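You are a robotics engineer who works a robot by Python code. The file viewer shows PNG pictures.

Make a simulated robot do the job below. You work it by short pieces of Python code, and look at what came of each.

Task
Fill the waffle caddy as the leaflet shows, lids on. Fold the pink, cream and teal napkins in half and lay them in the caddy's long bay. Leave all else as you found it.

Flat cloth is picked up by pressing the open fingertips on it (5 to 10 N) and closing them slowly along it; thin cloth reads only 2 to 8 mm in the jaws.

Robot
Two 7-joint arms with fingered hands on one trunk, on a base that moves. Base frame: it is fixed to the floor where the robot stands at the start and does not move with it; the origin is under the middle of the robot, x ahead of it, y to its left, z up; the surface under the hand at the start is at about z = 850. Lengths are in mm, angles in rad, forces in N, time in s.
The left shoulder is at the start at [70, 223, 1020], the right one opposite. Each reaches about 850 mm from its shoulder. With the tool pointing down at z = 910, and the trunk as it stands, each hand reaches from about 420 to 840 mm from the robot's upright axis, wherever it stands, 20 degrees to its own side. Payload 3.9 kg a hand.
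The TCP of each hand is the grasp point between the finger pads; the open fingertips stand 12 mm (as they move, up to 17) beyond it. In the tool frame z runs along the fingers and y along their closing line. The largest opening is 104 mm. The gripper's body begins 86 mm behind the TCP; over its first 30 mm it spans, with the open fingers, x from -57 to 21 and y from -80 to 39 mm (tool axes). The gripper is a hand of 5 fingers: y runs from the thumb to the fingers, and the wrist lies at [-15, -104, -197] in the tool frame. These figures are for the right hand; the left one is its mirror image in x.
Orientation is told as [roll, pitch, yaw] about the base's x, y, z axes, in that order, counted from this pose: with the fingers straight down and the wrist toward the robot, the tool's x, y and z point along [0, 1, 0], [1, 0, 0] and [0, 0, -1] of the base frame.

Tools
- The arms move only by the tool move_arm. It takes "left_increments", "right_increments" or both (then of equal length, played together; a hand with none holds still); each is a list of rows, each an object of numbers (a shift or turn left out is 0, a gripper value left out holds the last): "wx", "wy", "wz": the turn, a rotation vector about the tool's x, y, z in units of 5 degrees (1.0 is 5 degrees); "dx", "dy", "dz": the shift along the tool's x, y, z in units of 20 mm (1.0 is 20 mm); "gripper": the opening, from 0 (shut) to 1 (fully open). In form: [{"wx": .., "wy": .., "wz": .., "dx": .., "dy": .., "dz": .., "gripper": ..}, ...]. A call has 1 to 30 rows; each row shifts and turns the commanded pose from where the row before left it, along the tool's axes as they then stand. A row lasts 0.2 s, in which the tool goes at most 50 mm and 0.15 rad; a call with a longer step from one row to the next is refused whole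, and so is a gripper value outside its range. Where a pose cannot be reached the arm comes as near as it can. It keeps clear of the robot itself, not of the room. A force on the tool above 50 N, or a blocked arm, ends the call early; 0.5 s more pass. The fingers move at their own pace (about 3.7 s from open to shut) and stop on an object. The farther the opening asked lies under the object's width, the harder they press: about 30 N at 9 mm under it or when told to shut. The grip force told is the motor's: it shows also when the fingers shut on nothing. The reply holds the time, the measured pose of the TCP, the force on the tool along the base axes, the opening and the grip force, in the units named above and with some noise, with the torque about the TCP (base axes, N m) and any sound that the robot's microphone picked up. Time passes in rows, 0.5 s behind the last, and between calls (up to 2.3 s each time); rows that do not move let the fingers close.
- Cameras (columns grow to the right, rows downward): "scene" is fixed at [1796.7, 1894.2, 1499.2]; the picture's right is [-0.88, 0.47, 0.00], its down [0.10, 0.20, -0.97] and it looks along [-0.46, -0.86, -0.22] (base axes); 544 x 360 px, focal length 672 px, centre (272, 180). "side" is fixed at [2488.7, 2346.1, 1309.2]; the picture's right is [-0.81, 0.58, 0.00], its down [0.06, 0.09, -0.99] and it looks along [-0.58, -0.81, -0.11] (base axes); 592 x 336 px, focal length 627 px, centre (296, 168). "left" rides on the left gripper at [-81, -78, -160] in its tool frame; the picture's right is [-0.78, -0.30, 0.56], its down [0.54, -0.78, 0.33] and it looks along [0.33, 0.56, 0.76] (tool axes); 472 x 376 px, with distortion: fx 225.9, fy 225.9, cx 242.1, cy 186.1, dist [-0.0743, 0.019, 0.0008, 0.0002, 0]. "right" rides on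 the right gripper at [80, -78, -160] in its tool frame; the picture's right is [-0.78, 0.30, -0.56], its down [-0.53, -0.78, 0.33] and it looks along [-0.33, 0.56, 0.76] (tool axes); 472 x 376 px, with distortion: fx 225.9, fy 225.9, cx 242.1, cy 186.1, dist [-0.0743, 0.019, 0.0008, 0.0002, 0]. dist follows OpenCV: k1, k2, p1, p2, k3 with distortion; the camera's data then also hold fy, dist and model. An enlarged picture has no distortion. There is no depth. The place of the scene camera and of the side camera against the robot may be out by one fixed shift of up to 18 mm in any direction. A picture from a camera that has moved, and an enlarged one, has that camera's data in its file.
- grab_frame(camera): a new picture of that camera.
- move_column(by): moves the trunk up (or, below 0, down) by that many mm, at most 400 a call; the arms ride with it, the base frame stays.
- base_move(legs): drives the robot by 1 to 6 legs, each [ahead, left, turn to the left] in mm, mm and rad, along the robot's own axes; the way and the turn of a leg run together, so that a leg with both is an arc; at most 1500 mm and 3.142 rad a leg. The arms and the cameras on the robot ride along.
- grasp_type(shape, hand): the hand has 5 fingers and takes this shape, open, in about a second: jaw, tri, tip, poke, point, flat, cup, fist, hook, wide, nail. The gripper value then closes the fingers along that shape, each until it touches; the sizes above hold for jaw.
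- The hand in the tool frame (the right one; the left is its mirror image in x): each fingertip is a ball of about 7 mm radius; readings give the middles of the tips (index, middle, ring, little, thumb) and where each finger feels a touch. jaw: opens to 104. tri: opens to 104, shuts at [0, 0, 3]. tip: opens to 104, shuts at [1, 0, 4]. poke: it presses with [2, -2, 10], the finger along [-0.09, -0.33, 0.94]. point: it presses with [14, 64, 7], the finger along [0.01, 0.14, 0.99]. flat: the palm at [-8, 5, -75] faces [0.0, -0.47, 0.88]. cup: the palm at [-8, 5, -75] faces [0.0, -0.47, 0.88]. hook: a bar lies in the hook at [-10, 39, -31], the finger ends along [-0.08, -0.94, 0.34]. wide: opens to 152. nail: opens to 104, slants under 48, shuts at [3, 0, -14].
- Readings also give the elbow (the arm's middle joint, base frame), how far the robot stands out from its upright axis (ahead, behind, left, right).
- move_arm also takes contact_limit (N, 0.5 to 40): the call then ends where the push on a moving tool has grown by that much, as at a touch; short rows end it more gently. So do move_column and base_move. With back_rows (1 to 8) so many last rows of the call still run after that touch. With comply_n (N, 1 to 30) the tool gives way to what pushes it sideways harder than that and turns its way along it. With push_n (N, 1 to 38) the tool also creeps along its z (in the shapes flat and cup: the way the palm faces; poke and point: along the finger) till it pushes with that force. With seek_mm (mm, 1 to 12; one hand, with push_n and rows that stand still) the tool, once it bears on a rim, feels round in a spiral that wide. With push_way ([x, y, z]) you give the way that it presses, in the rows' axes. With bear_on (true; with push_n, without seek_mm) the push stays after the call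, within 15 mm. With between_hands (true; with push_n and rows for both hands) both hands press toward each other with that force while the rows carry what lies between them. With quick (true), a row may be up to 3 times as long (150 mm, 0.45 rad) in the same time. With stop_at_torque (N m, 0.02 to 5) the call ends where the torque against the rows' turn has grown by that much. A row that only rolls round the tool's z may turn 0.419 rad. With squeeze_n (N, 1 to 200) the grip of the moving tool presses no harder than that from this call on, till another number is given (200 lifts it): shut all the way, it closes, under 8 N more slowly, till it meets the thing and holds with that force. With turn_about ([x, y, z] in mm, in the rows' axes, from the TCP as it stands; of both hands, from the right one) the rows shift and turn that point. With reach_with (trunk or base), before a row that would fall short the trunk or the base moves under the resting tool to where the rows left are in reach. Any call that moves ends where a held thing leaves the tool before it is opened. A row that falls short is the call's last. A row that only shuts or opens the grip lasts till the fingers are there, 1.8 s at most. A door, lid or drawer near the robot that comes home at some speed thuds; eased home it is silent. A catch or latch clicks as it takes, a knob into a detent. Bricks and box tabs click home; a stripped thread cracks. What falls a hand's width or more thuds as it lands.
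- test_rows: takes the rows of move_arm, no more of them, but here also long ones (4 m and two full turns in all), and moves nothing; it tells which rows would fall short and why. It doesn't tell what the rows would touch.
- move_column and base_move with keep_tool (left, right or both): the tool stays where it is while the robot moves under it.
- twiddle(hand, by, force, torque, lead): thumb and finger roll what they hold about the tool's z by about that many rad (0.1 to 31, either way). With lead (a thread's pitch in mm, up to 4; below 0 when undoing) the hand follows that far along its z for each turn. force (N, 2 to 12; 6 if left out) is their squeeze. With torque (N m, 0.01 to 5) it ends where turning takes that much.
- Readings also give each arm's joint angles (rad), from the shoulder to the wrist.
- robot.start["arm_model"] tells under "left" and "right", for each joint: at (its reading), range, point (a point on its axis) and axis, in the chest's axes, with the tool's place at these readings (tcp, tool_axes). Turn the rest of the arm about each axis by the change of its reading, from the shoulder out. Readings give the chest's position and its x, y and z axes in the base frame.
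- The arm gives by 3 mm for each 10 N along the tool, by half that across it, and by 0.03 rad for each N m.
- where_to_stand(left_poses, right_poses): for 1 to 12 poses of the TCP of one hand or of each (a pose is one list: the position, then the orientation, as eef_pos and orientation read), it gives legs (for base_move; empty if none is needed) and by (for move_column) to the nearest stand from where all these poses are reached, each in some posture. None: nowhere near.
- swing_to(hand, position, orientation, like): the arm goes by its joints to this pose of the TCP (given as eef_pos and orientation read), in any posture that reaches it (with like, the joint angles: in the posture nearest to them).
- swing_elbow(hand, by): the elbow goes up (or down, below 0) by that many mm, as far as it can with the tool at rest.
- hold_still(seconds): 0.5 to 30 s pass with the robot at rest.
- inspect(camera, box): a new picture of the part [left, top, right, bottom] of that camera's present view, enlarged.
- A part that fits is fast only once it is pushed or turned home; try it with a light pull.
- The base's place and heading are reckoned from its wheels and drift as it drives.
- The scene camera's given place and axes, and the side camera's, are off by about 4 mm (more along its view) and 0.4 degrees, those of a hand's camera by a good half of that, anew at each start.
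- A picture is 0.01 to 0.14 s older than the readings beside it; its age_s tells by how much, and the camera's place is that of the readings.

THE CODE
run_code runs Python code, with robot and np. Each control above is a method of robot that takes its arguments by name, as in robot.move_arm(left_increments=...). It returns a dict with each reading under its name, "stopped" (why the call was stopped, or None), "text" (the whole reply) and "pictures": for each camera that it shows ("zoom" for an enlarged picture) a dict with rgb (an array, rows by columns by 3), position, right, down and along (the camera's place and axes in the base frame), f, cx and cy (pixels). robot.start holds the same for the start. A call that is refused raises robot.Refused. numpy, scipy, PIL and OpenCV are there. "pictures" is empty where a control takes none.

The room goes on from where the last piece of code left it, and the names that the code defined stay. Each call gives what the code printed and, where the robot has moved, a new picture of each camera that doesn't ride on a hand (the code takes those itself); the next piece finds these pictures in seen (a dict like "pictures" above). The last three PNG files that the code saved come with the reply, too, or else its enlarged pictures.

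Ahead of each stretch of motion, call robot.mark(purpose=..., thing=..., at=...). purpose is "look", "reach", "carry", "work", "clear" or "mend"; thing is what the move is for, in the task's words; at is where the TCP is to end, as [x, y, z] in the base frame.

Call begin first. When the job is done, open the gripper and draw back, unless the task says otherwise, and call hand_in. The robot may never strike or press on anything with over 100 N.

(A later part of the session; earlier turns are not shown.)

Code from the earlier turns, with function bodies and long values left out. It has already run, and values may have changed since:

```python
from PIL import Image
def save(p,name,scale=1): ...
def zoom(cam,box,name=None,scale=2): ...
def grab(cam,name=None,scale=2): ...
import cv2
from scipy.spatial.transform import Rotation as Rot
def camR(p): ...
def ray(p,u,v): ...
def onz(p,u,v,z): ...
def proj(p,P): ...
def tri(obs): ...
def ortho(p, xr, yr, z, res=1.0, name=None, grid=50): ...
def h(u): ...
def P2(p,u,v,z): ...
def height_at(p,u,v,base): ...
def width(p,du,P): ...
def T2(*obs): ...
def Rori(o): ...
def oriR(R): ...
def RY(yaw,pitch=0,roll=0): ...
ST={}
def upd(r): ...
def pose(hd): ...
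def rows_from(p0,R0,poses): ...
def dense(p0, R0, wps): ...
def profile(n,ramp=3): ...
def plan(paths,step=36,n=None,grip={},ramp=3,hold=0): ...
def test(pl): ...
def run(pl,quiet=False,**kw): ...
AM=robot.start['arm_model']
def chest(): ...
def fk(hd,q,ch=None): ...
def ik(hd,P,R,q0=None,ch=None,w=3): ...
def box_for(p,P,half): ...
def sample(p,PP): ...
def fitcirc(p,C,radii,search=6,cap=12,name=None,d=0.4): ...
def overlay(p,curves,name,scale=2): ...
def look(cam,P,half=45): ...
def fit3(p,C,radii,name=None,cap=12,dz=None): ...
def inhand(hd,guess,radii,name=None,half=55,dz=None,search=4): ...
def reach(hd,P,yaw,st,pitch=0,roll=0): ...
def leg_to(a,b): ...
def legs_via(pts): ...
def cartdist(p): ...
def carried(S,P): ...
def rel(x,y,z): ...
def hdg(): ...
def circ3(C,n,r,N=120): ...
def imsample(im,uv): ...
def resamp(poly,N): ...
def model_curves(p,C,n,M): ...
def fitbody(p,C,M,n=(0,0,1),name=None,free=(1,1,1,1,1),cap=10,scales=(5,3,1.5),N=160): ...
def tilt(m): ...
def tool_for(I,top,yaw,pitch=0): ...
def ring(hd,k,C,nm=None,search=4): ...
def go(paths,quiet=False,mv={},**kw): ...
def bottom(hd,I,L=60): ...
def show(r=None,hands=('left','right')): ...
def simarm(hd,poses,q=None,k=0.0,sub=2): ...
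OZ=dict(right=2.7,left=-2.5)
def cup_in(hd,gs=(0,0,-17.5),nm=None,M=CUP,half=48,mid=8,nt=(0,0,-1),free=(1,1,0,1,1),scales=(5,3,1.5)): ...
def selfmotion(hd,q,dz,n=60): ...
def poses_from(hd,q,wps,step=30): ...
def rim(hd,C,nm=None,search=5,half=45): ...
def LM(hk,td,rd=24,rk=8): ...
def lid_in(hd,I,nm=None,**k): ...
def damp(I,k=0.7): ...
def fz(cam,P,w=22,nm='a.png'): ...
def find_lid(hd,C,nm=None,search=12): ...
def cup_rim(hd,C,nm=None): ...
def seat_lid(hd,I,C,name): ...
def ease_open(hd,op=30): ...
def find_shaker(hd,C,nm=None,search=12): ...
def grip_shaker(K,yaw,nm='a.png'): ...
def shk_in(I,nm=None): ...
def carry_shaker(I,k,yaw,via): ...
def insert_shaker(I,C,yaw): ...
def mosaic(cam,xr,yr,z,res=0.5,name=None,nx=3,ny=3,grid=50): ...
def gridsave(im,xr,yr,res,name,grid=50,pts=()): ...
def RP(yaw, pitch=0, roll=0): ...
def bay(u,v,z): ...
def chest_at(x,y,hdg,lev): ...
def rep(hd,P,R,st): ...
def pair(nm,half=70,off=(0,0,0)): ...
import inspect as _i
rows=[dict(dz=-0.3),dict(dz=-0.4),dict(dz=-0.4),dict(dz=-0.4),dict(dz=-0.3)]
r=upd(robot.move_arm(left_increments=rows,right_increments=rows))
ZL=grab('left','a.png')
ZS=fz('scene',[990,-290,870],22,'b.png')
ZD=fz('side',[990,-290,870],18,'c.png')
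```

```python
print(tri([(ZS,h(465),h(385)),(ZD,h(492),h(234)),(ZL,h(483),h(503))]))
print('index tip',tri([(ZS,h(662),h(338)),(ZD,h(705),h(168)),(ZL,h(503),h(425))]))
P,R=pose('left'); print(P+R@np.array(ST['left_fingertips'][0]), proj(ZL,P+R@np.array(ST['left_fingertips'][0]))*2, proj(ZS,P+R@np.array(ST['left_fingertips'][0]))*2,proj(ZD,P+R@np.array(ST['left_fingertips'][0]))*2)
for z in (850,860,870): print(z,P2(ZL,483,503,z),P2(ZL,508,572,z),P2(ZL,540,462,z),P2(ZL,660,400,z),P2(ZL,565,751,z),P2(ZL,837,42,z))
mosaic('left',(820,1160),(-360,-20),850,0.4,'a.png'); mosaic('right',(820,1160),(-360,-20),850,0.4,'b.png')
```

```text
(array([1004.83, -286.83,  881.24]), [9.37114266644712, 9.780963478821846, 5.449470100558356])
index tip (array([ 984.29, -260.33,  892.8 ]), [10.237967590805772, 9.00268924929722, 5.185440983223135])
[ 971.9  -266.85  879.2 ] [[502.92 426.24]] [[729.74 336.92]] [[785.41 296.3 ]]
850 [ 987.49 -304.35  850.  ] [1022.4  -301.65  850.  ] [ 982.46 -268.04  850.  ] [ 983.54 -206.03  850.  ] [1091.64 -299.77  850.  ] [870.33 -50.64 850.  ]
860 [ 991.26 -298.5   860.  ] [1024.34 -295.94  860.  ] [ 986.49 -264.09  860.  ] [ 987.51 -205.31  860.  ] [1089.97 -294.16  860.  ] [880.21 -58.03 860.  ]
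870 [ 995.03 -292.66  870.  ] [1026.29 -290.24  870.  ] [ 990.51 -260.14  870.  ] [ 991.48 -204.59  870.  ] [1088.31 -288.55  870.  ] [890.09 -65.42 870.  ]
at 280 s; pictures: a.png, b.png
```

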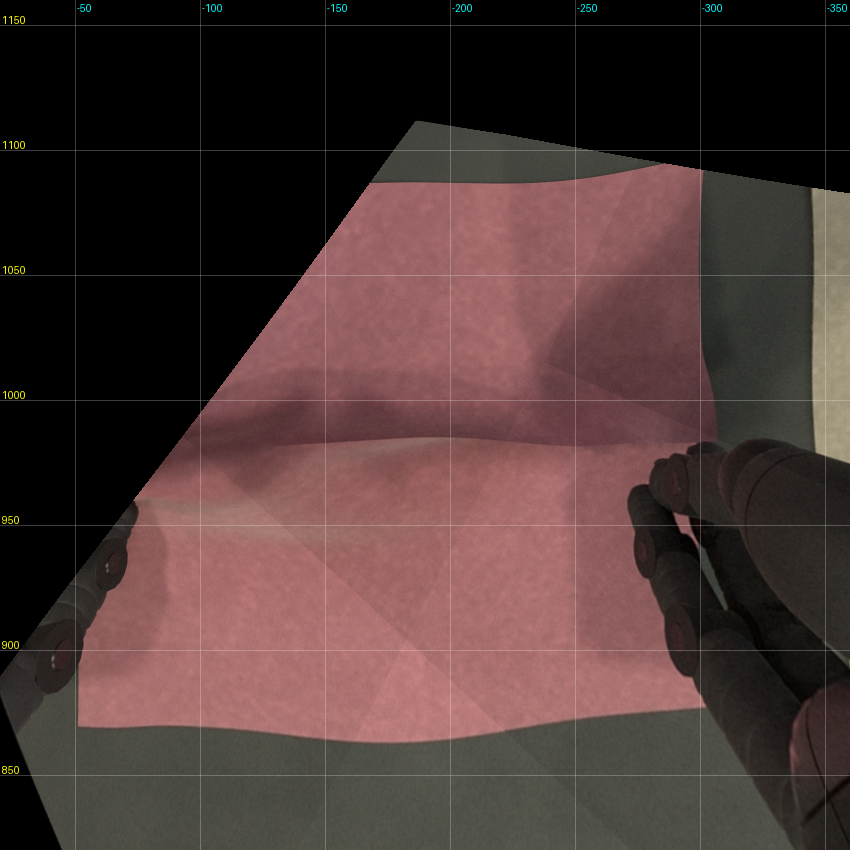

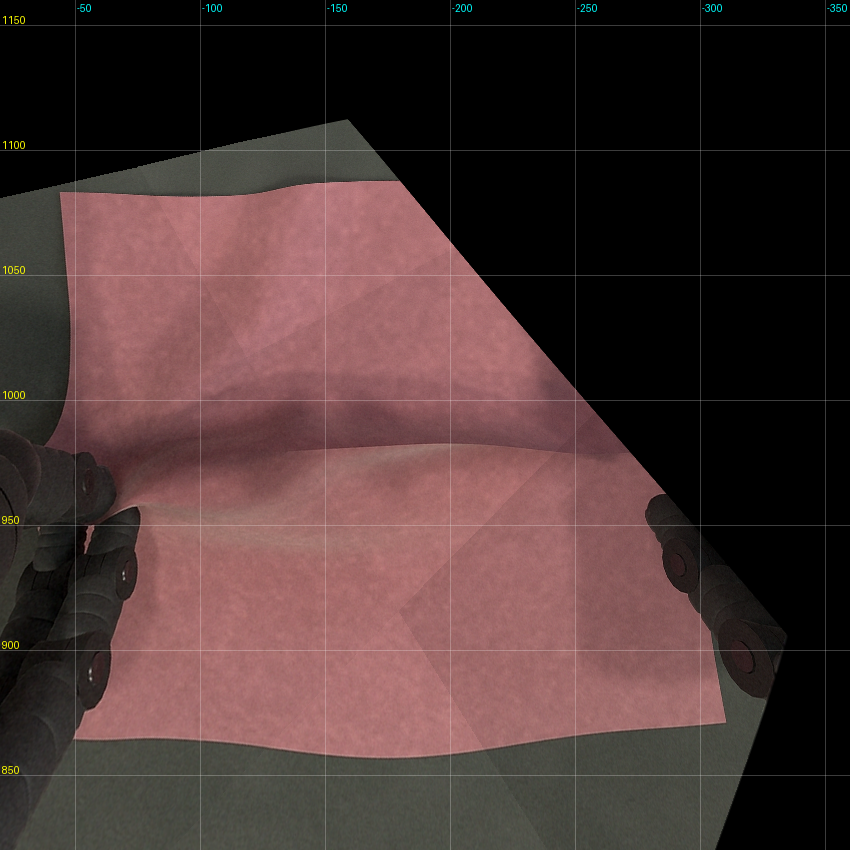

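```python
robot.mark(purpose='mend',thing='pink napkin',at=[987,-277,861])
Rl=RY(182)
go({'left':[(np.array([987,-277,897.]),Rl)]},step=12,quiet=True)
r=upd(robot.grasp_type(shape='tip',hand='left')); print(ST['left_fingertips'],ST['left_opening'])
r=go({'left':[(np.array([987,-277,868.]),Rl)]},n=7,grip={'left':52})
print(ST['left_fingertips'])
pair('a.png',90)
```

```text
[[-1.8, 56.5, 2.8], [10.2, -4.0, -45.6], [25.3, -6.1, -58.0], [37.5, -6.9, -64.3], [-1.3, -56.0, 3.0]] 98.8
left [ 986.7 -276.6  867.6] ori [   0.      0.11 -178.19] F [-0.1, 0.1, 0.1] T [-0.01, -0.03, 0.0] open 51.2 grip 0.2 q [1.72, 1.13, -1.55, 1.9, 1.13, -1.11, 0.79] elbow [1344.0, -455.0, 1062.0]
t 283.4 base [1500.2, 77.3, -3.033] out [600.0, 420.0, 580.0, 280.0]
[[-0.2, 33.4, 4.8], [8.1, -4.4, -46.8], [25.5, -7.9, -55.0], [37.0, -8.1, -61.1], [0.4, -34.1, 2.7]]
at 283 s; pictures: scene, side, a.png
```

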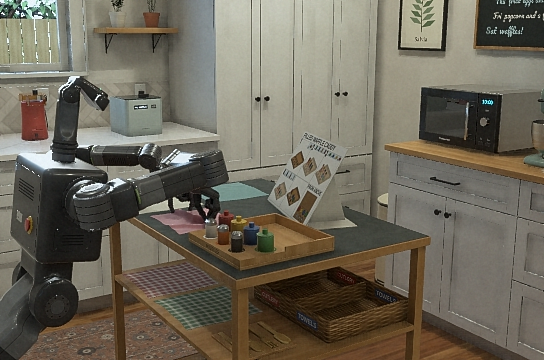

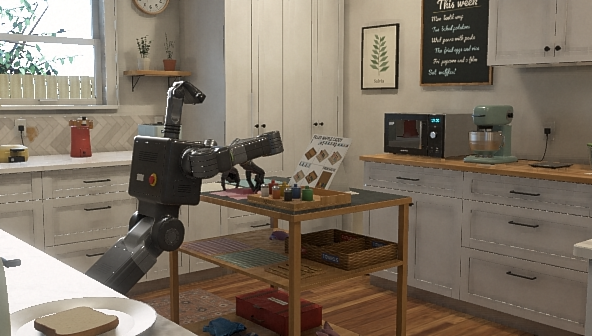

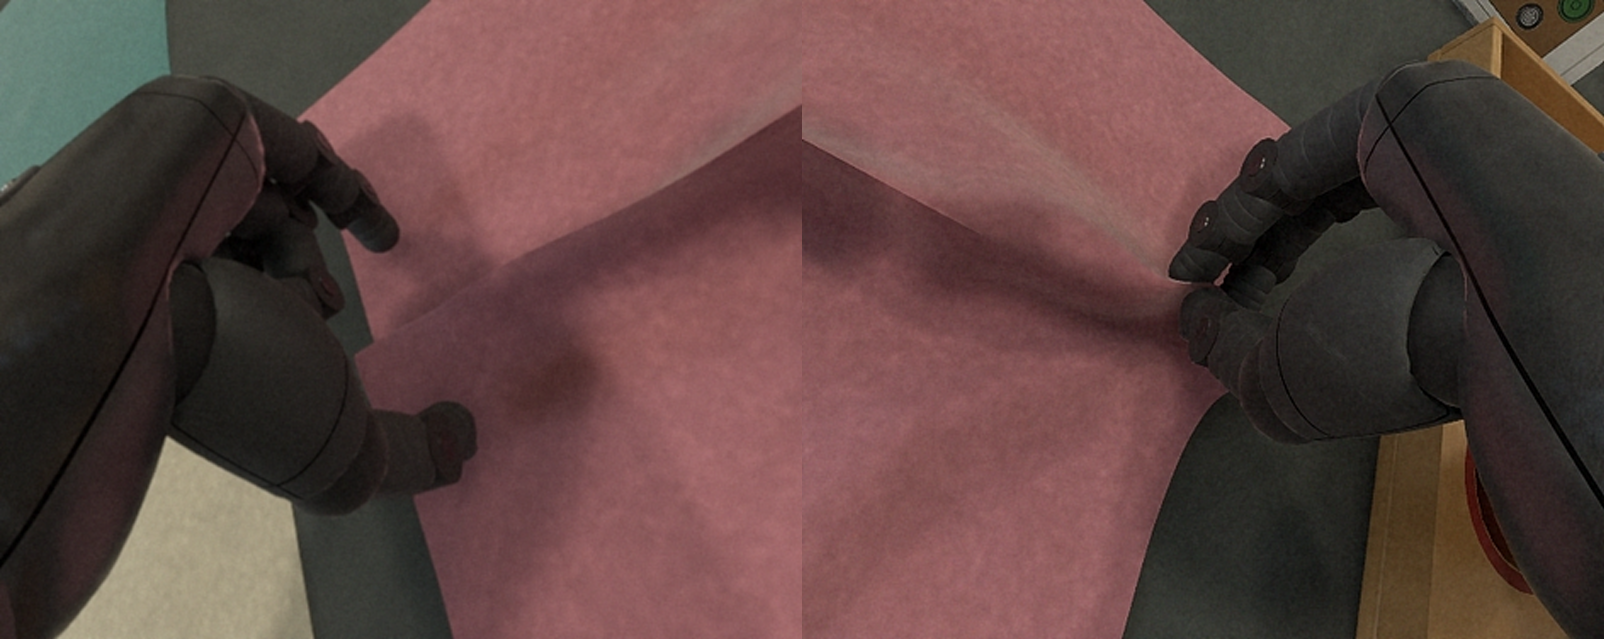

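```python
Rl=RP(182,-2.5)
pl=plan({'left':[(np.array([987,-277,862.5]),Rl)]},n=2)
rows=pl['left_increments']+[dict(),dict(),dict()]
rows+=[dict(gripper=g/104.) for g in (47,42,37,32,27,22,17,12,6,0)]+[dict(),dict()]
r=upd(robot.move_arm(left_increments=rows,push_n=7,squeeze_n=15)); show(r,['left']); print(ST['left_fingertips'])
pair('a.png',70); fz('side',[990,-290,870],18,'c.png')
```

```text
left_mean force : [1.25, 0.33, 7.29]
   left_touch : [None, None, None, None, [-3.5, -13.3, 10.6]]
left [ 987.1 -275.7  861.6] ori [  -0.29   -2.69 -177.67] F [3.5, 1.1, 7.5] T [0.03, -0.17, 0.0] open 7.3 grip 15.1 q [1.69, 1.15, -1.55, 1.93, 1.06, -1.06, 0.84] elbow [1351.0, -458.0, 1057.0]
t 288.4 base [1500.2, 77.3, -3.033] out [590.0, 420.0, 580.0, 280.0]
[[-1.7, 5.0, 1.8], [9.5, -1.6, -59.2], [24.9, -4.7, -66.0], [37.1, -5.4, -70.8], [-1.3, -10.4, 1.8]]
at 288 s; pictures: scene, side, a.png, c.png
```

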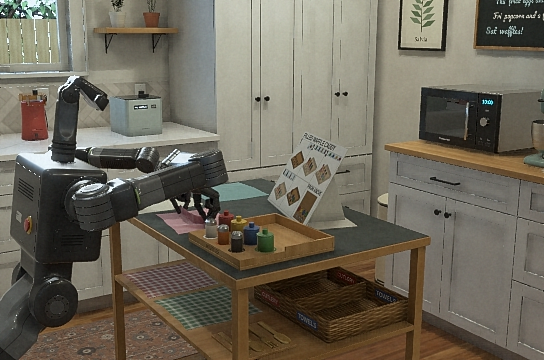

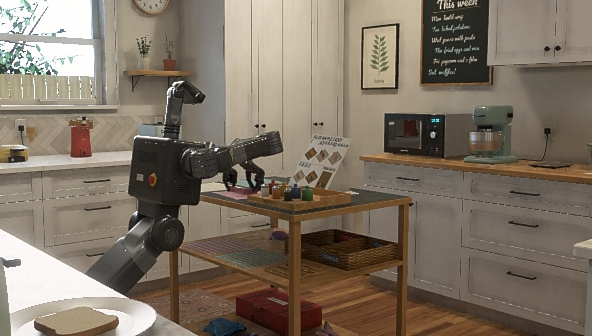

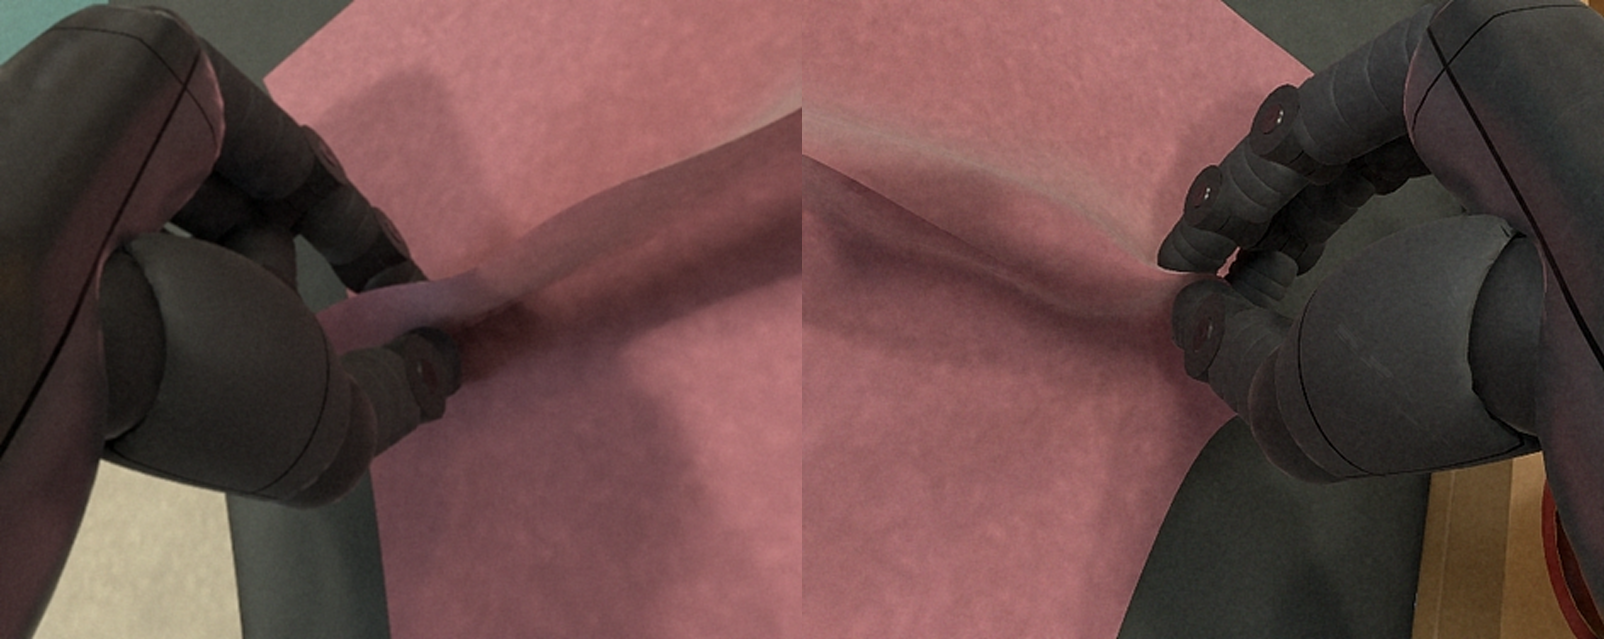

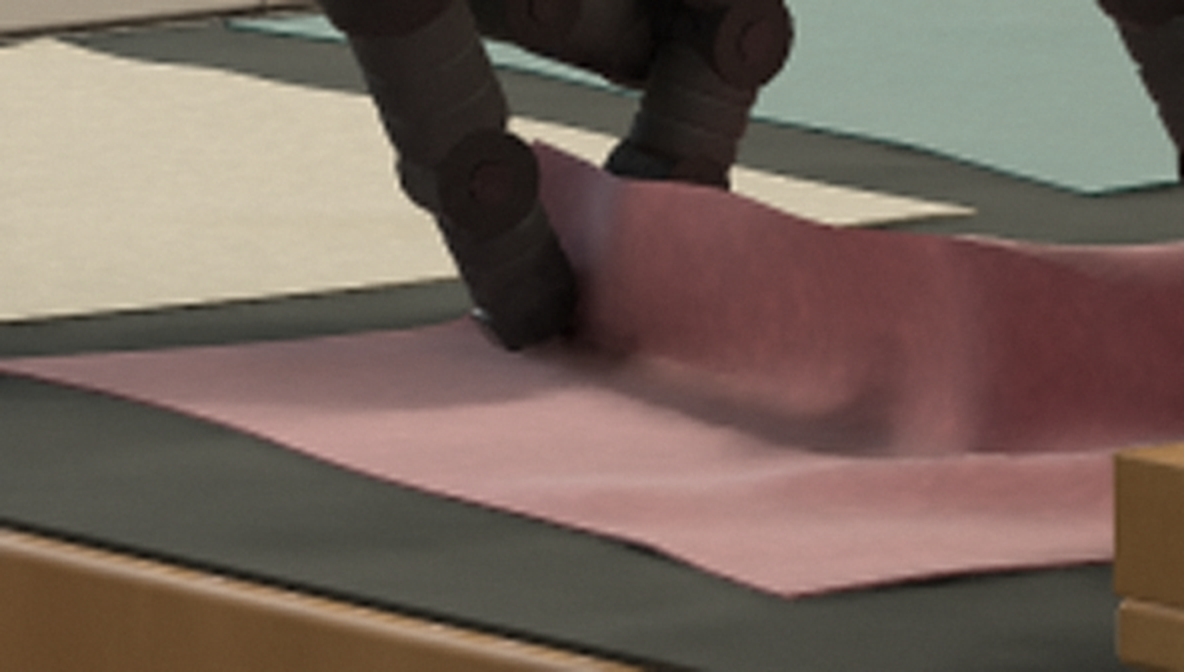

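```python
P,R=pose('right'); save(look('right',P,30),'a.png',2)
fz('scene',P,20,'b.png'); fz('side',P,16,'c.png')
```

```text
at 288 s; pictures: a.png, b.png, c.png
```

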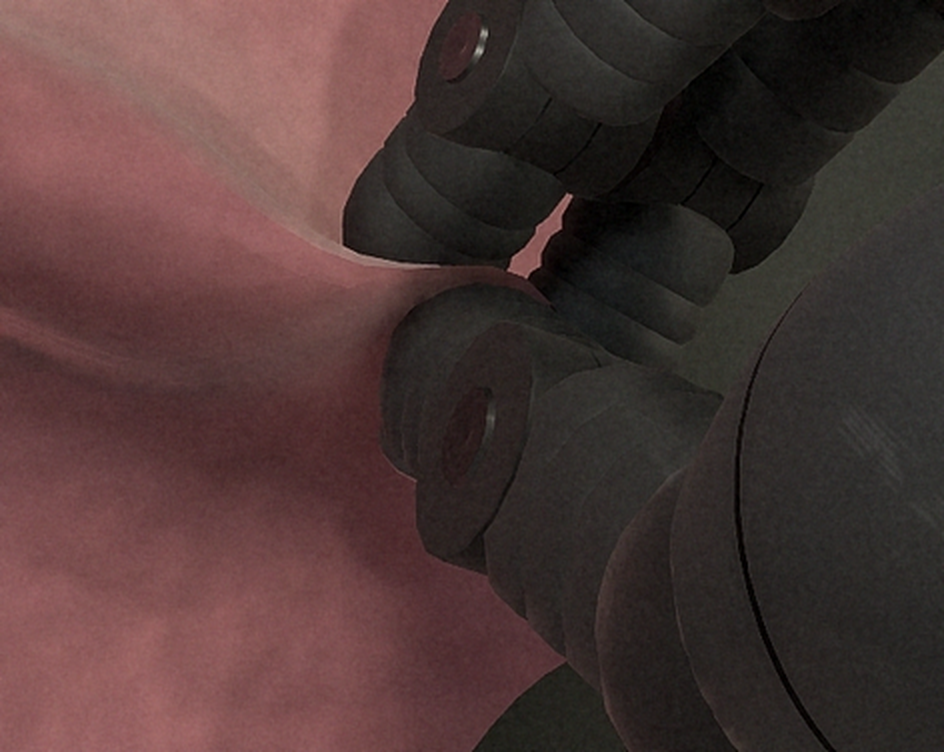

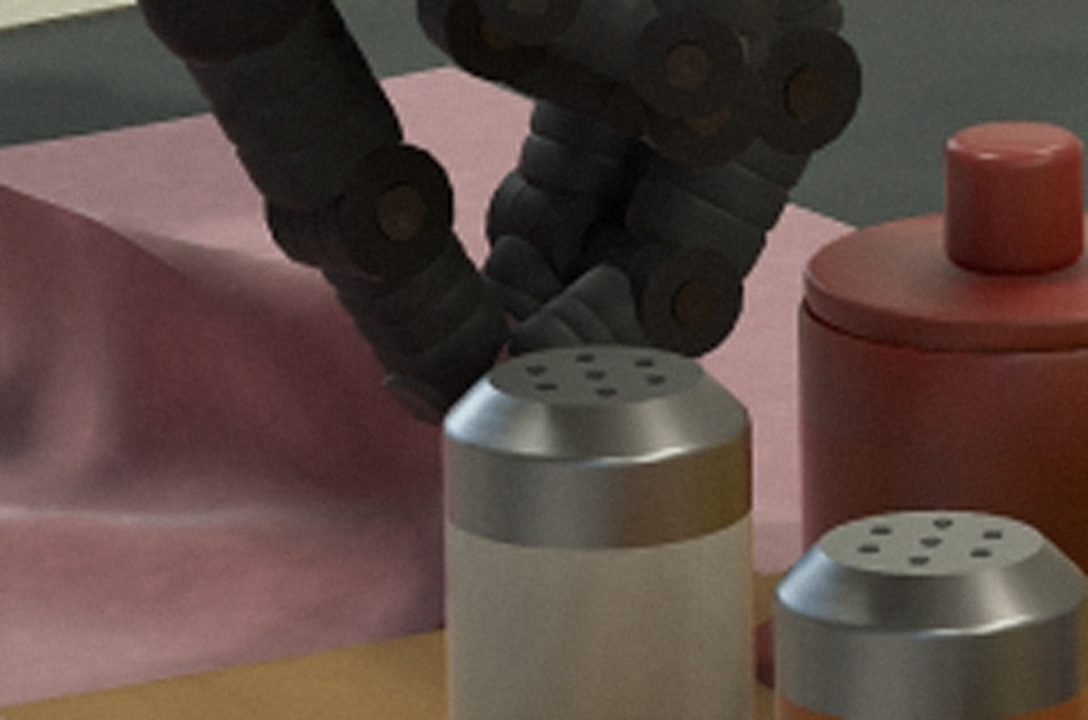

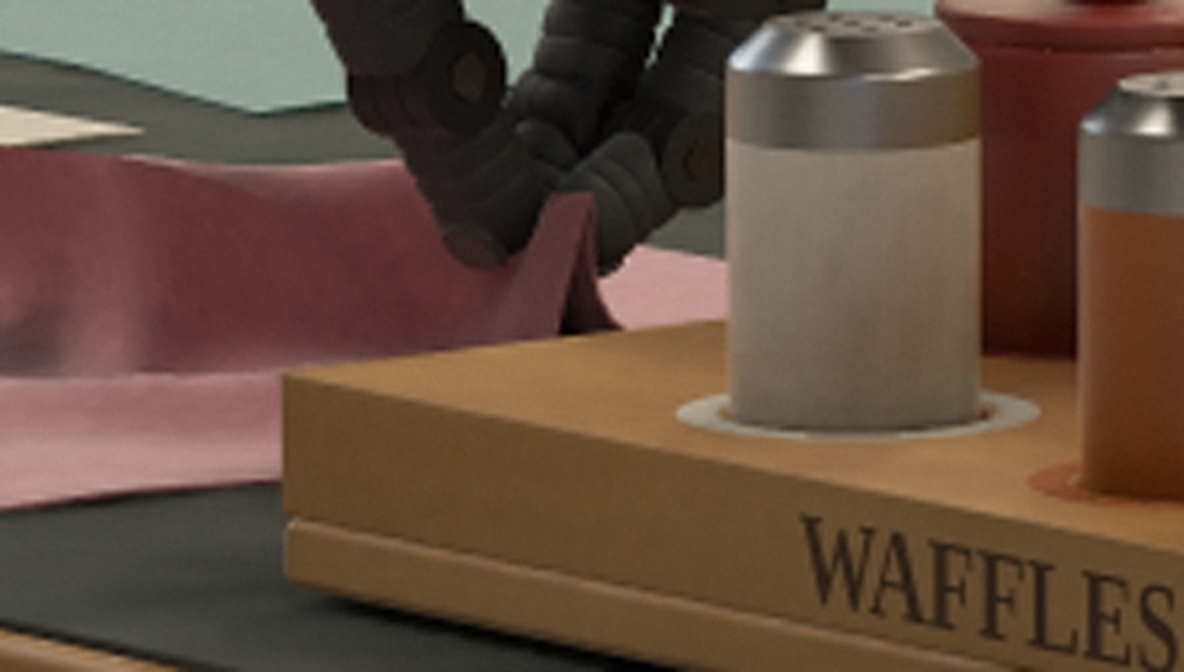

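```python
robot.mark(purpose='work',thing='pink napkin',at=[980,-174,1040])
Pl,_=pose('left');Pr,_=pose('right')
r=go({'left':[(np.array([984,-276,1022.]),RY(182))],'right':[(np.array([977,-72.4,1040.]),RY(182))]},step=17)
print(ST['left_fingertips'],ST['right_fingertips'])
pair('a.png',130); fz('scene',[980,-175,970],60,'b.png'); fz('side',[980,-175,970],50,'c.png')
```

```text
left [ 983.7 -277.  1018.6] ori [   0.17    0.11 -177.79] F [-0.3, 0.1, -0.2] T [-0.02, -0.03, 0.01] open 7.0 grip 15.1 q [1.98, 1.04, -1.41, 1.77, 1.38, -1.41, 0.66] elbow [1326.0, -443.0, 1111.0]
right [ 976.7  -72.9 1040. ] ori [  -0.17    0.   -178.02] F [0.1, -0.2, -0.7] T [0.0, 0.06, -0.04] open 5.5 grip 19.8 q [2.13, 0.02, -1.52, 1.36, 1.32, -1.61, 1.4] elbow [1125.0, 244.0, 1192.0]
t 291.3 base [1500.2, 77.3, -3.033] out [590.0, 420.0, 570.0, 280.0]
[[-1.7, 5.0, 1.8], [9.5, -1.6, -59.2], [26.7, -5.3, -65.7], [37.1, -5.4, -70.8], [0.7, -9.4, 1.4]] [[9.5, 9.4, 4.4], [-7.7, 8.2, 1.7], [-24.9, -3.3, -64.9], [-37.3, -4.3, -69.6], [1.2, -1.0, 0.7]]
at 294 s; pictures: scene, side, a.png, b.png, c.png
```

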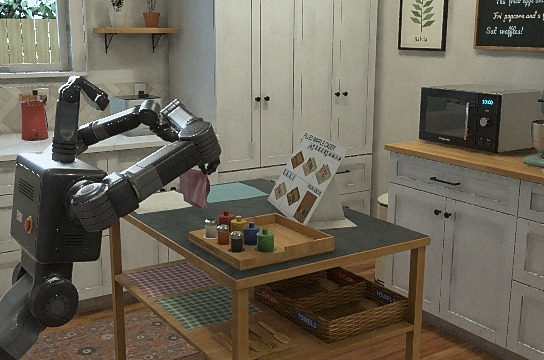

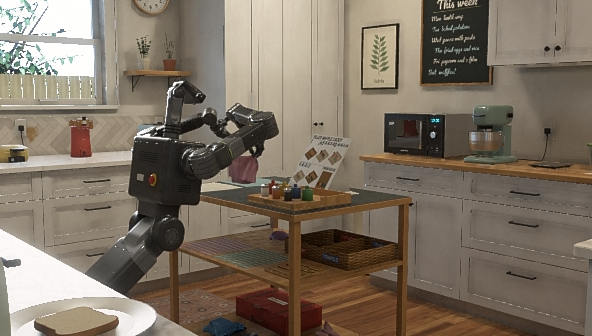

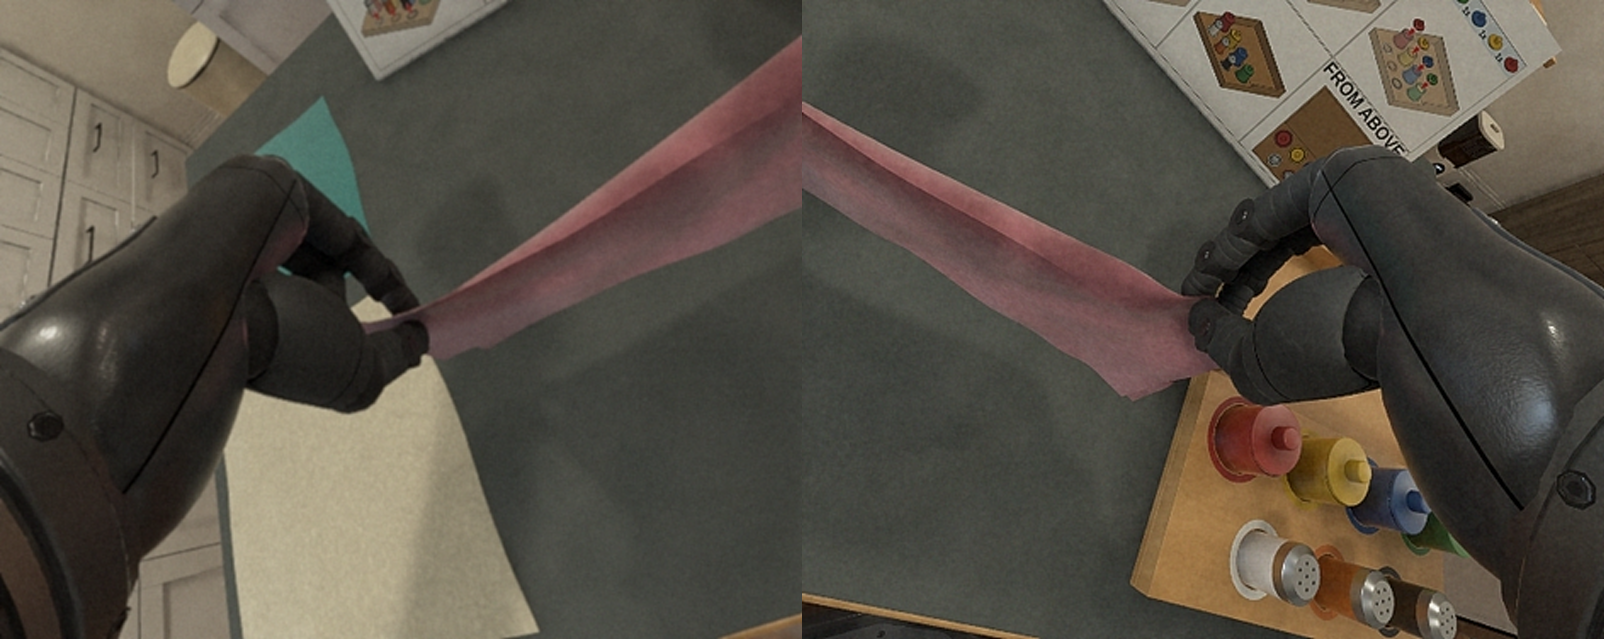

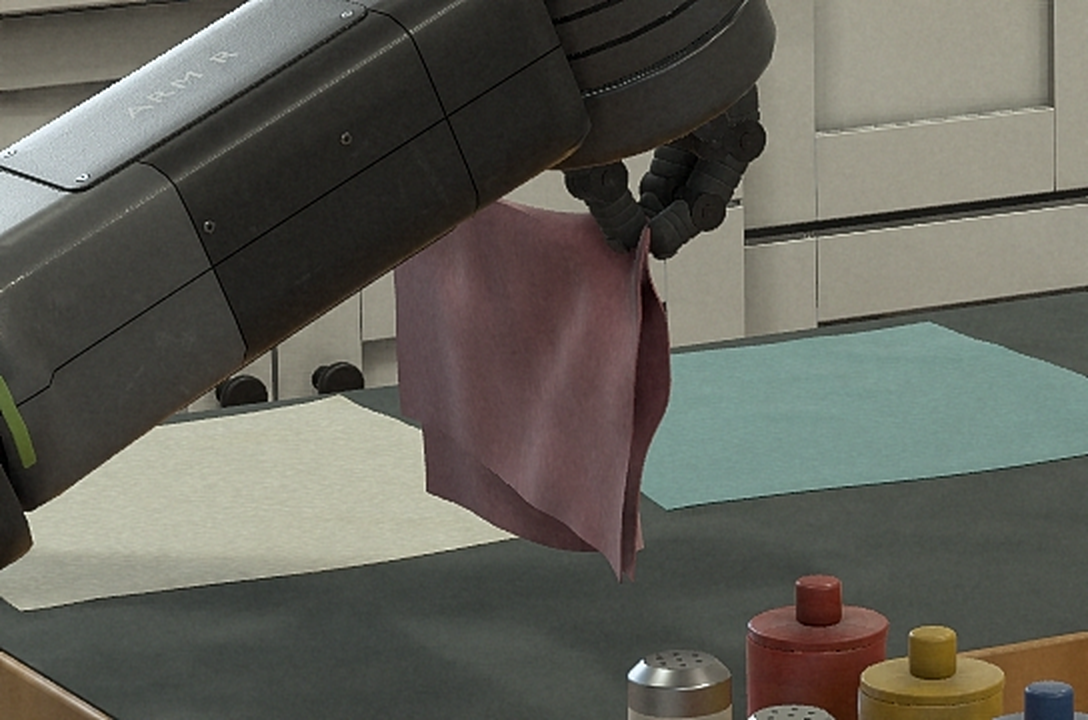

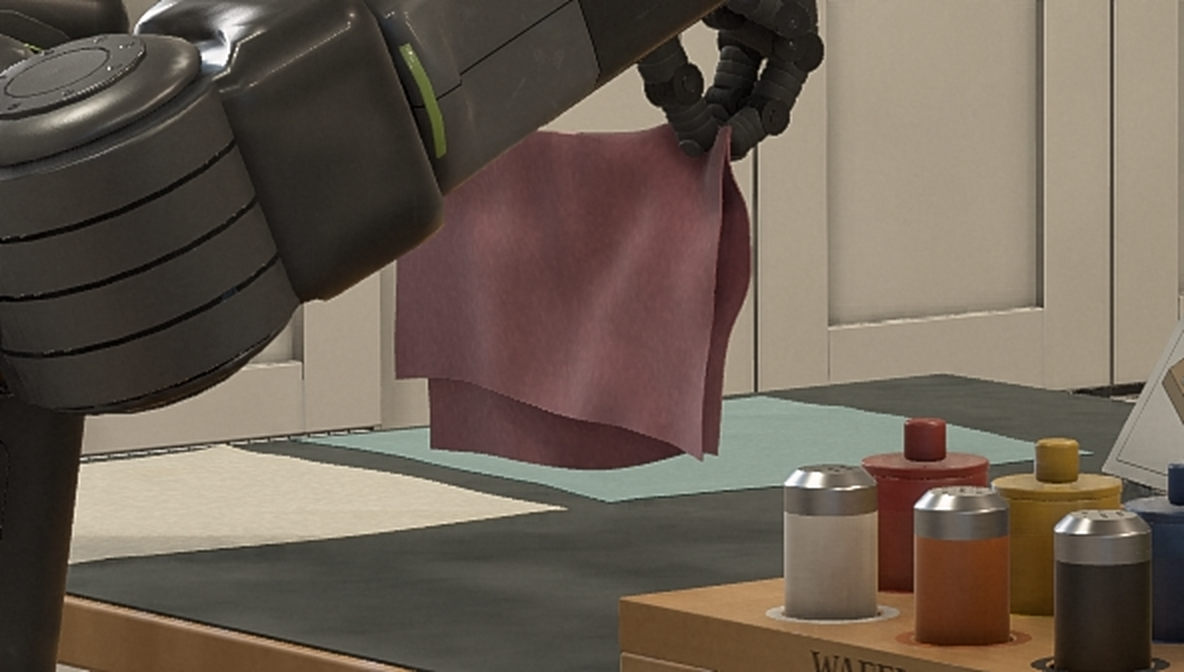

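```python
mosaic('right',(720,1120),(-60,380),882,0.5,'a.png')
print([bay(u,v,882).round() for u,v in((0,-150),(167,-150),(167,150),(0,150))])
```

```text
[array([766.,  15., 882.]), array([932.,  30., 882.]), array([906., 329., 882.]), array([739., 314., 882.])]
at 297 s; pictures: a.png
```

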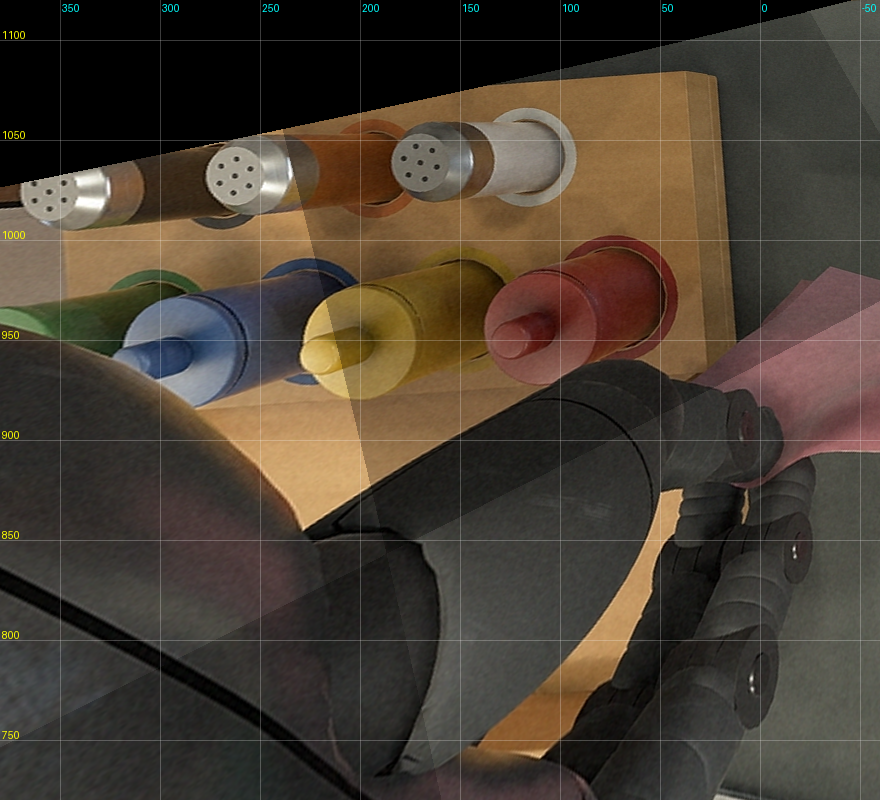

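```python
def laypath(v,dz=0,du=0):
    return [(bay(u+du,v,862+hh+dz),RP(185,p)) for u,hh,p in ((150,200,0),(155,120,0),(130,100,6),(100,75,14),(75,50,20),(50,24,25))]
pa={'left':[(np.array([930,-230,1060.]),RY(183))]+laypath(-102,-10),'right':[(np.array([921,-26,1078.]),RY(183))]+laypath(102,8)}
pl=plan(pa,n=28)
r=robot.test_rows(**pl); print(r['text'])
for hd in pa:
    o=simarm(hd,plan.last[hd])
    for i in range(0,28,3): print(hd,plan.last[hd][i][0].round(),o[i][0].round(2),o[i][1][3].round(), np.linalg.norm(fk(hd,o[i][0])[0]-plan.last[hd][i][0]).round(1))
print(AM['left']['range'])
```

```text
left hand would fall short: row 25, 26, 27, 28 (row 25: the arm would meet the robot's body; short by 3.0 mm and 0.017 rad; no clear posture reaches the last pose from here; it does with the base 100.0 mm ahead and 0.0 to the left and the trunk moved by -150.0; it does with the tool turned by [-0.052, 0.524, 0.0] rad about the base axes; with reach_with the robot looks for a place from which the rows are in reach)
left fingertips at the last pose, as now bent (base frame): [[808.0, 69.0, 870.0], [790.0, 57.0, 930.0], [792.0, 40.0, 937.0], [790.0, 29.0, 942.0], [821.0, 68.0, 877.0]]
right fingertips at the last pose, as now bent (base frame): [[788.0, 261.0, 885.0], [786.0, 278.0, 887.0], [767.0, 293.0, 953.0], [765.0, 305.0, 958.0], [794.0, 269.0, 893.0]]
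left [ 980. -275. 1022.] [ 1.99  1.02 -1.41  1.75  1.37 -1.42  0.66] [1319. -443. 1111.] 0.0
left [ 939. -245. 1055.] [ 2.03  0.85 -1.41  1.56  1.37 -1.45  0.65] [1275. -410. 1133.] 0.0
left [ 923. -176. 1060.] [ 2.05  0.68 -1.42  1.52  1.34 -1.48  0.79] [1239. -373. 1147.] 0.0
left [ 918. -103. 1059.] [ 2.06  0.52 -1.44  1.5   1.31 -1.51  0.94] [1209. -329. 1159.] 0.0
left [ 914.  -30. 1058.] [ 2.07  0.33 -1.45  1.42  1.29 -1.53  1.05] [1184. -276. 1169.] 0.0
left [ 912.   44. 1056.] [ 2.08  0.14 -1.47  1.29  1.28 -1.54  1.12] [1168. -214. 1175.] 0.0
left [ 914.   77. 1012.] [ 2.02  0.07 -1.51  1.3   1.23 -1.5   1.21] [1158. -194. 1157.] 0.0
left [892.  75. 953.] [ 1.92  0.03 -1.55  1.16  1.24 -1.44  1.13] [1148. -181. 1124.] 0.0
left [840.  70. 906.] [ 1.84 -0.4  -1.49  0.03  1.41 -1.38  0.42] [1164.  -42. 1096.] 21.0
left [811.  67. 876.] [ 1.79 -0.4  -1.5   0.03  1.53 -1.3  -0.29] [1162.  -42. 1082.] 29.3
right [ 973.  -70. 1043.] [ 2.13  0.03 -1.52  1.36  1.32 -1.6   1.38] [1124.  243. 1193.] 0.0
right [ 930.  -41. 1073.] [ 2.15  0.07 -1.51  1.23  1.33 -1.57  1.2 ] [1124.  259. 1198.] 0.0
right [ 911.   28. 1078.] [ 2.14  0.26 -1.5   1.35  1.34 -1.55  1.12] [1123.  321. 1193.] 0.0
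right [ 904.  101. 1077.] [ 2.13  0.46 -1.49  1.47  1.35 -1.54  1.04] [1132.  384. 1184.] 0.0
right [ 898.  174. 1076.] [ 2.12  0.64 -1.48  1.55  1.37 -1.52  0.93] [1152.  439. 1171.] 0.0
right [ 894.  247. 1074.] [ 2.11  0.81 -1.47  1.57  1.39 -1.49  0.78] [1177.  486. 1156.] 0.0
right [ 896.  280. 1030.] [ 2.04  0.93 -1.49  1.66  1.35 -1.41  0.77] [1194.  514. 1131.] 0.0
right [874. 278. 971.] [ 1.95  0.87 -1.54  1.55  1.36 -1.36  0.72] [1176.  499. 1114.] 0.0
right [822. 273. 924.] [ 1.87  0.59 -1.56  0.99  1.5  -1.42  0.43] [1125.  422. 1103.] 0.0
right [793. 270. 894.] [ 1.81  0.34 -1.56  0.49  1.55 -1.45  0.17] [1099.  344. 1090.] 0.0
[[-1.15192, 2.96706], [-0.40143, 2.56563], [-2.56563, 2.56563], [0.03491, 2.51327], [-2.86234, 2.86234], [-2.00713, 2.00713], [-3.00197, 3.00197]]
at 300 s; pictures: scene, side
```

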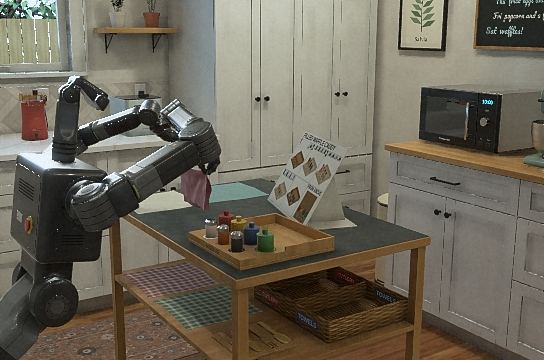

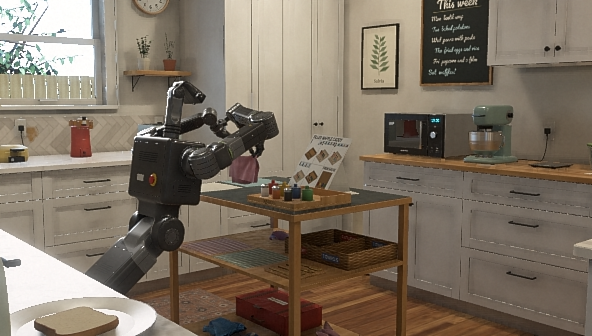

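```python
STAND=(1462,225,-175)
L,S=legs_via([STAND]); print(L, min(cartdist(s[:2]) if True else 0 for s in S) if False else '')
b=ST['robot x, y, heading']
def before(P,R,st=STAND):
    # where a pose has to be now so that the drive to st brings it to (P,R)
    b=ST['robot x, y, heading']; da=b[2]-np.radians(st[2]); Rz=Rot.from_euler('z',da).as_matrix()
    return Rz@(np.array(P,float)-[st[0],st[1],0])+[b[0],b[1],0],Rz@R
tl=before(bay(150,-102,1074),RY(185)); tr=before(bay(150,102,1095),RY(185)); print(tl[0],tr[0])
robot.mark(purpose='carry',thing='pink napkin',at=bay(150,0,1085).tolist())
r=go({'left':[(np.array([972,-262,1068.]),RY(183)),tl],'right':[(np.array([963,-58.5,1089.]),RY(183)),tr]},step=28)
r=upd(robot.base_move(legs=L)); show(r)
pair('a.png',160); fz('scene',bay(120,0,980),70,'b.png')
```

```text
[[23.576332599079045, -150.73011868362815, -0.02132619099007682]] 
[ 952.53  -83.22 1074.  ] [ 930.07  119.54 1095.  ]
left [ 953.9  -82.7 1073.8] ori [   0.17   -0.11 -174.12] F [-0.1, 0.1, 0.1] T [0.0, -0.04, 0.0] open 5.7 grip 14.8 q [2.11, 0.52, -1.42, 1.62, 1.34, -1.59, 1.07] elbow [1216.0, -328.0, 1174.0]
right [ 930.5  120.  1093.7] ori [   0.23   -0.11 -173.89] F [0.1, -0.1, -0.6] T [-0.01, 0.06, -0.02] open 5.5 grip 19.8 q [2.18, 0.53, -1.46, 1.58, 1.4, -1.58, 1.04] elbow [1145.0, 411.0, 1190.0]
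t 303.9 base [1500.2, 77.3, -3.033] out [610.0, 420.0, 440.0, 440.0]
left [ 910.5   79.8 1073.4] ori [   0.29   -0.11 -175.38] F [-0.4, 0.1, 0.0] T [0.0, -0.05, 0.0] open 5.7 grip 15.4 q [2.11, 0.52, -1.43, 1.62, 1.34, -1.59, 1.07] elbow [1168.0, -172.0, 1173.0]
right [ 891.8  283.3 1093.4] ori [   0.29   -0.11 -175.21] F [0.2, -0.4, -0.5] T [0.04, 0.04, -0.06] open 5.5 grip 19.8 q [2.18, 0.53, -1.46, 1.58, 1.4, -1.58, 1.04] elbow [1113.0, 568.0, 1190.0]
t 305.9 base [1463.1, 225.5, -3.055] out [610.0, 420.0, 440.0, 440.0]
at 307 s; pictures: scene, side, a.png, b.png
```

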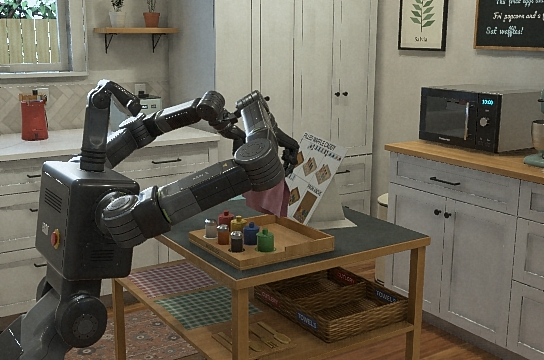

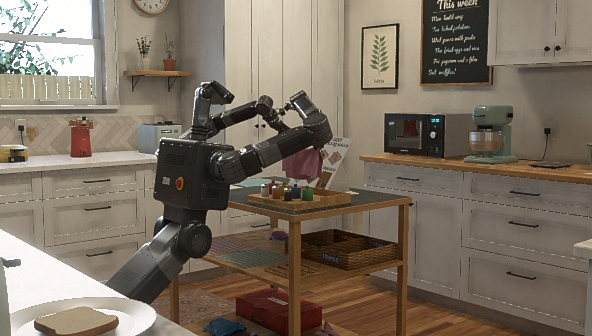

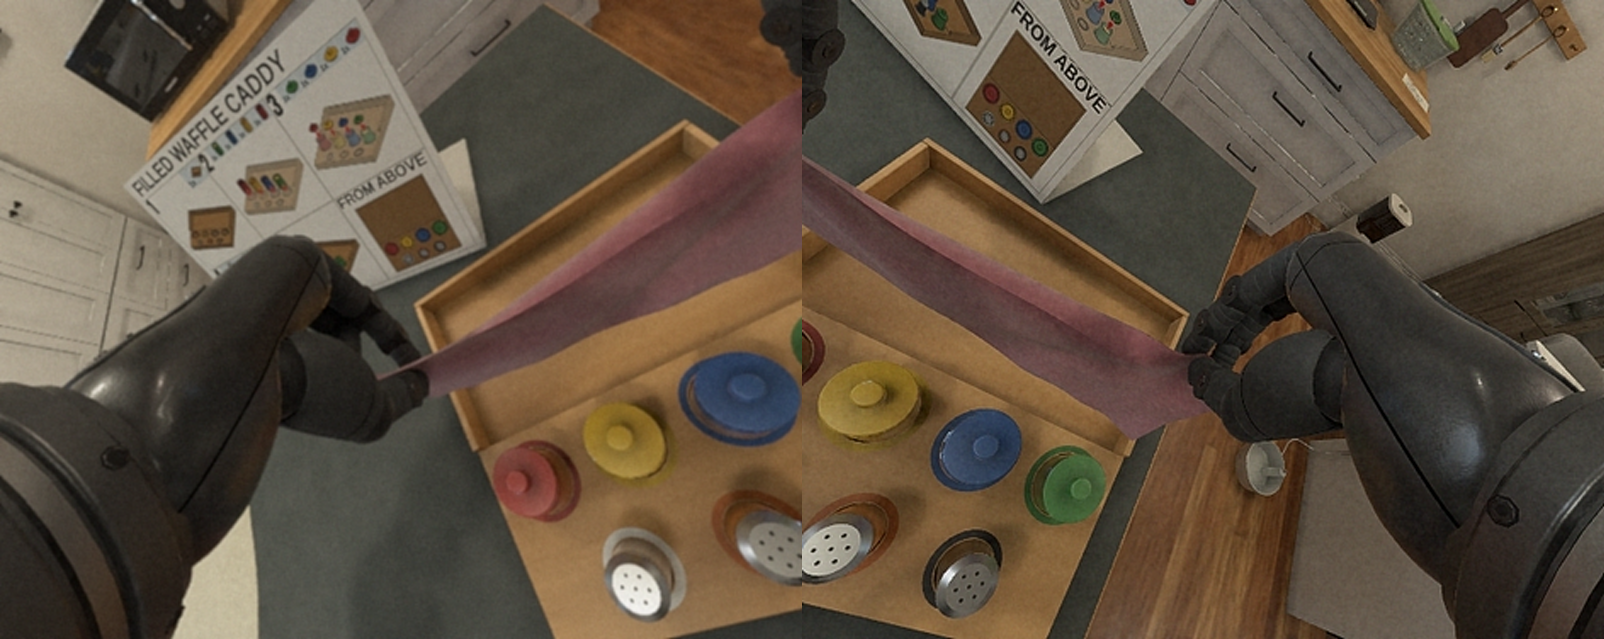

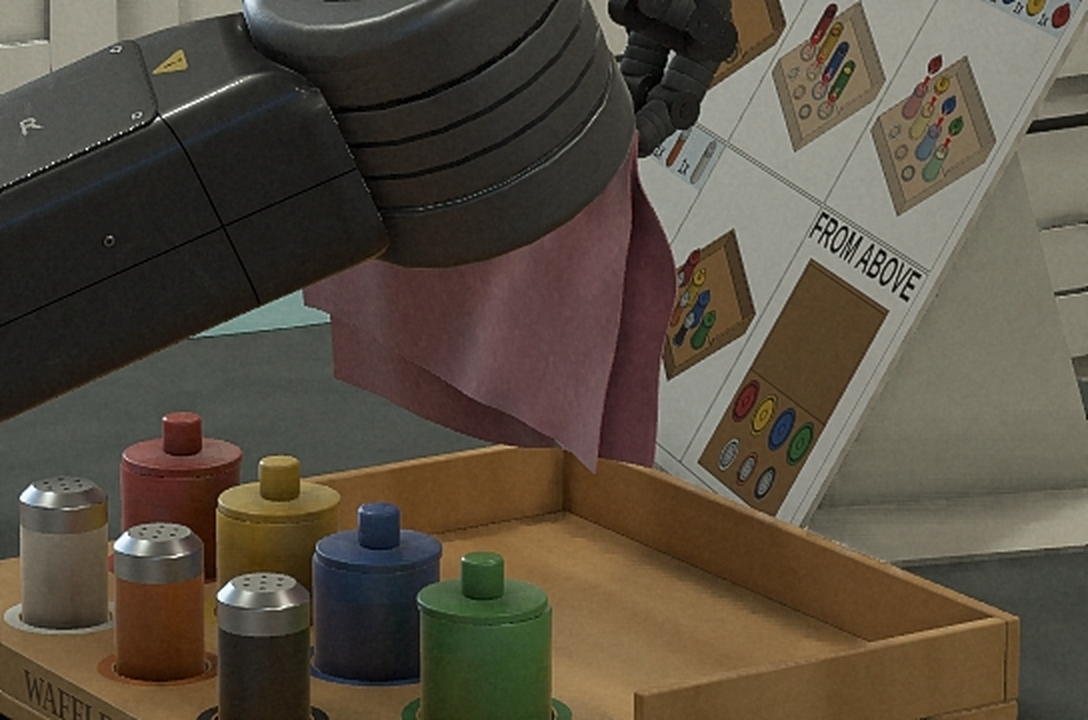

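```python
def baycheck(nm,z=894,xr=(720,1000),yr=(-20,370)):
    ims=[]
    for hd in('left','right'):
        im=mosaic(hd,xr,yr,z+OZ[hd],0.5).astype(np.uint8).copy()
        pts=np.array([bay(u,v,z) for u,v in((0,-150),(167.5,-150),(167.5,150),(0,150))])
        px=np.stack([(yr[1]-pts[:,1])/0.5,(xr[1]-pts[:,0])/0.5],1)
        cv2.polylines(im,[np.round(px).astype(np.int32)],True,(0,255,255),1); ims.append(im)
    Image.fromarray(np.hstack(ims)).save(nm)
baycheck('a.png')
ZS=fz('scene',bay(150,0,1020),50,'b.png'); ZD=fz('side',bay(150,0,1020),42,'c.png'); print(ST['left_fingertips'],ST['right_fingertips'])
```

```text
[[-2.1, 6.3, 3.4], [9.5, -1.6, -59.2], [26.7, -5.3, -65.7], [37.1, -5.4, -70.8], [0.0, -8.3, 1.9]] [[9.5, 9.4, 4.4], [-7.7, 8.2, 1.7], [-24.9, -3.3, -64.9], [-37.3, -4.3, -69.6], [1.2, -1.0, 0.7]]
at 313 s; pictures: a.png, b.png, c.png
```

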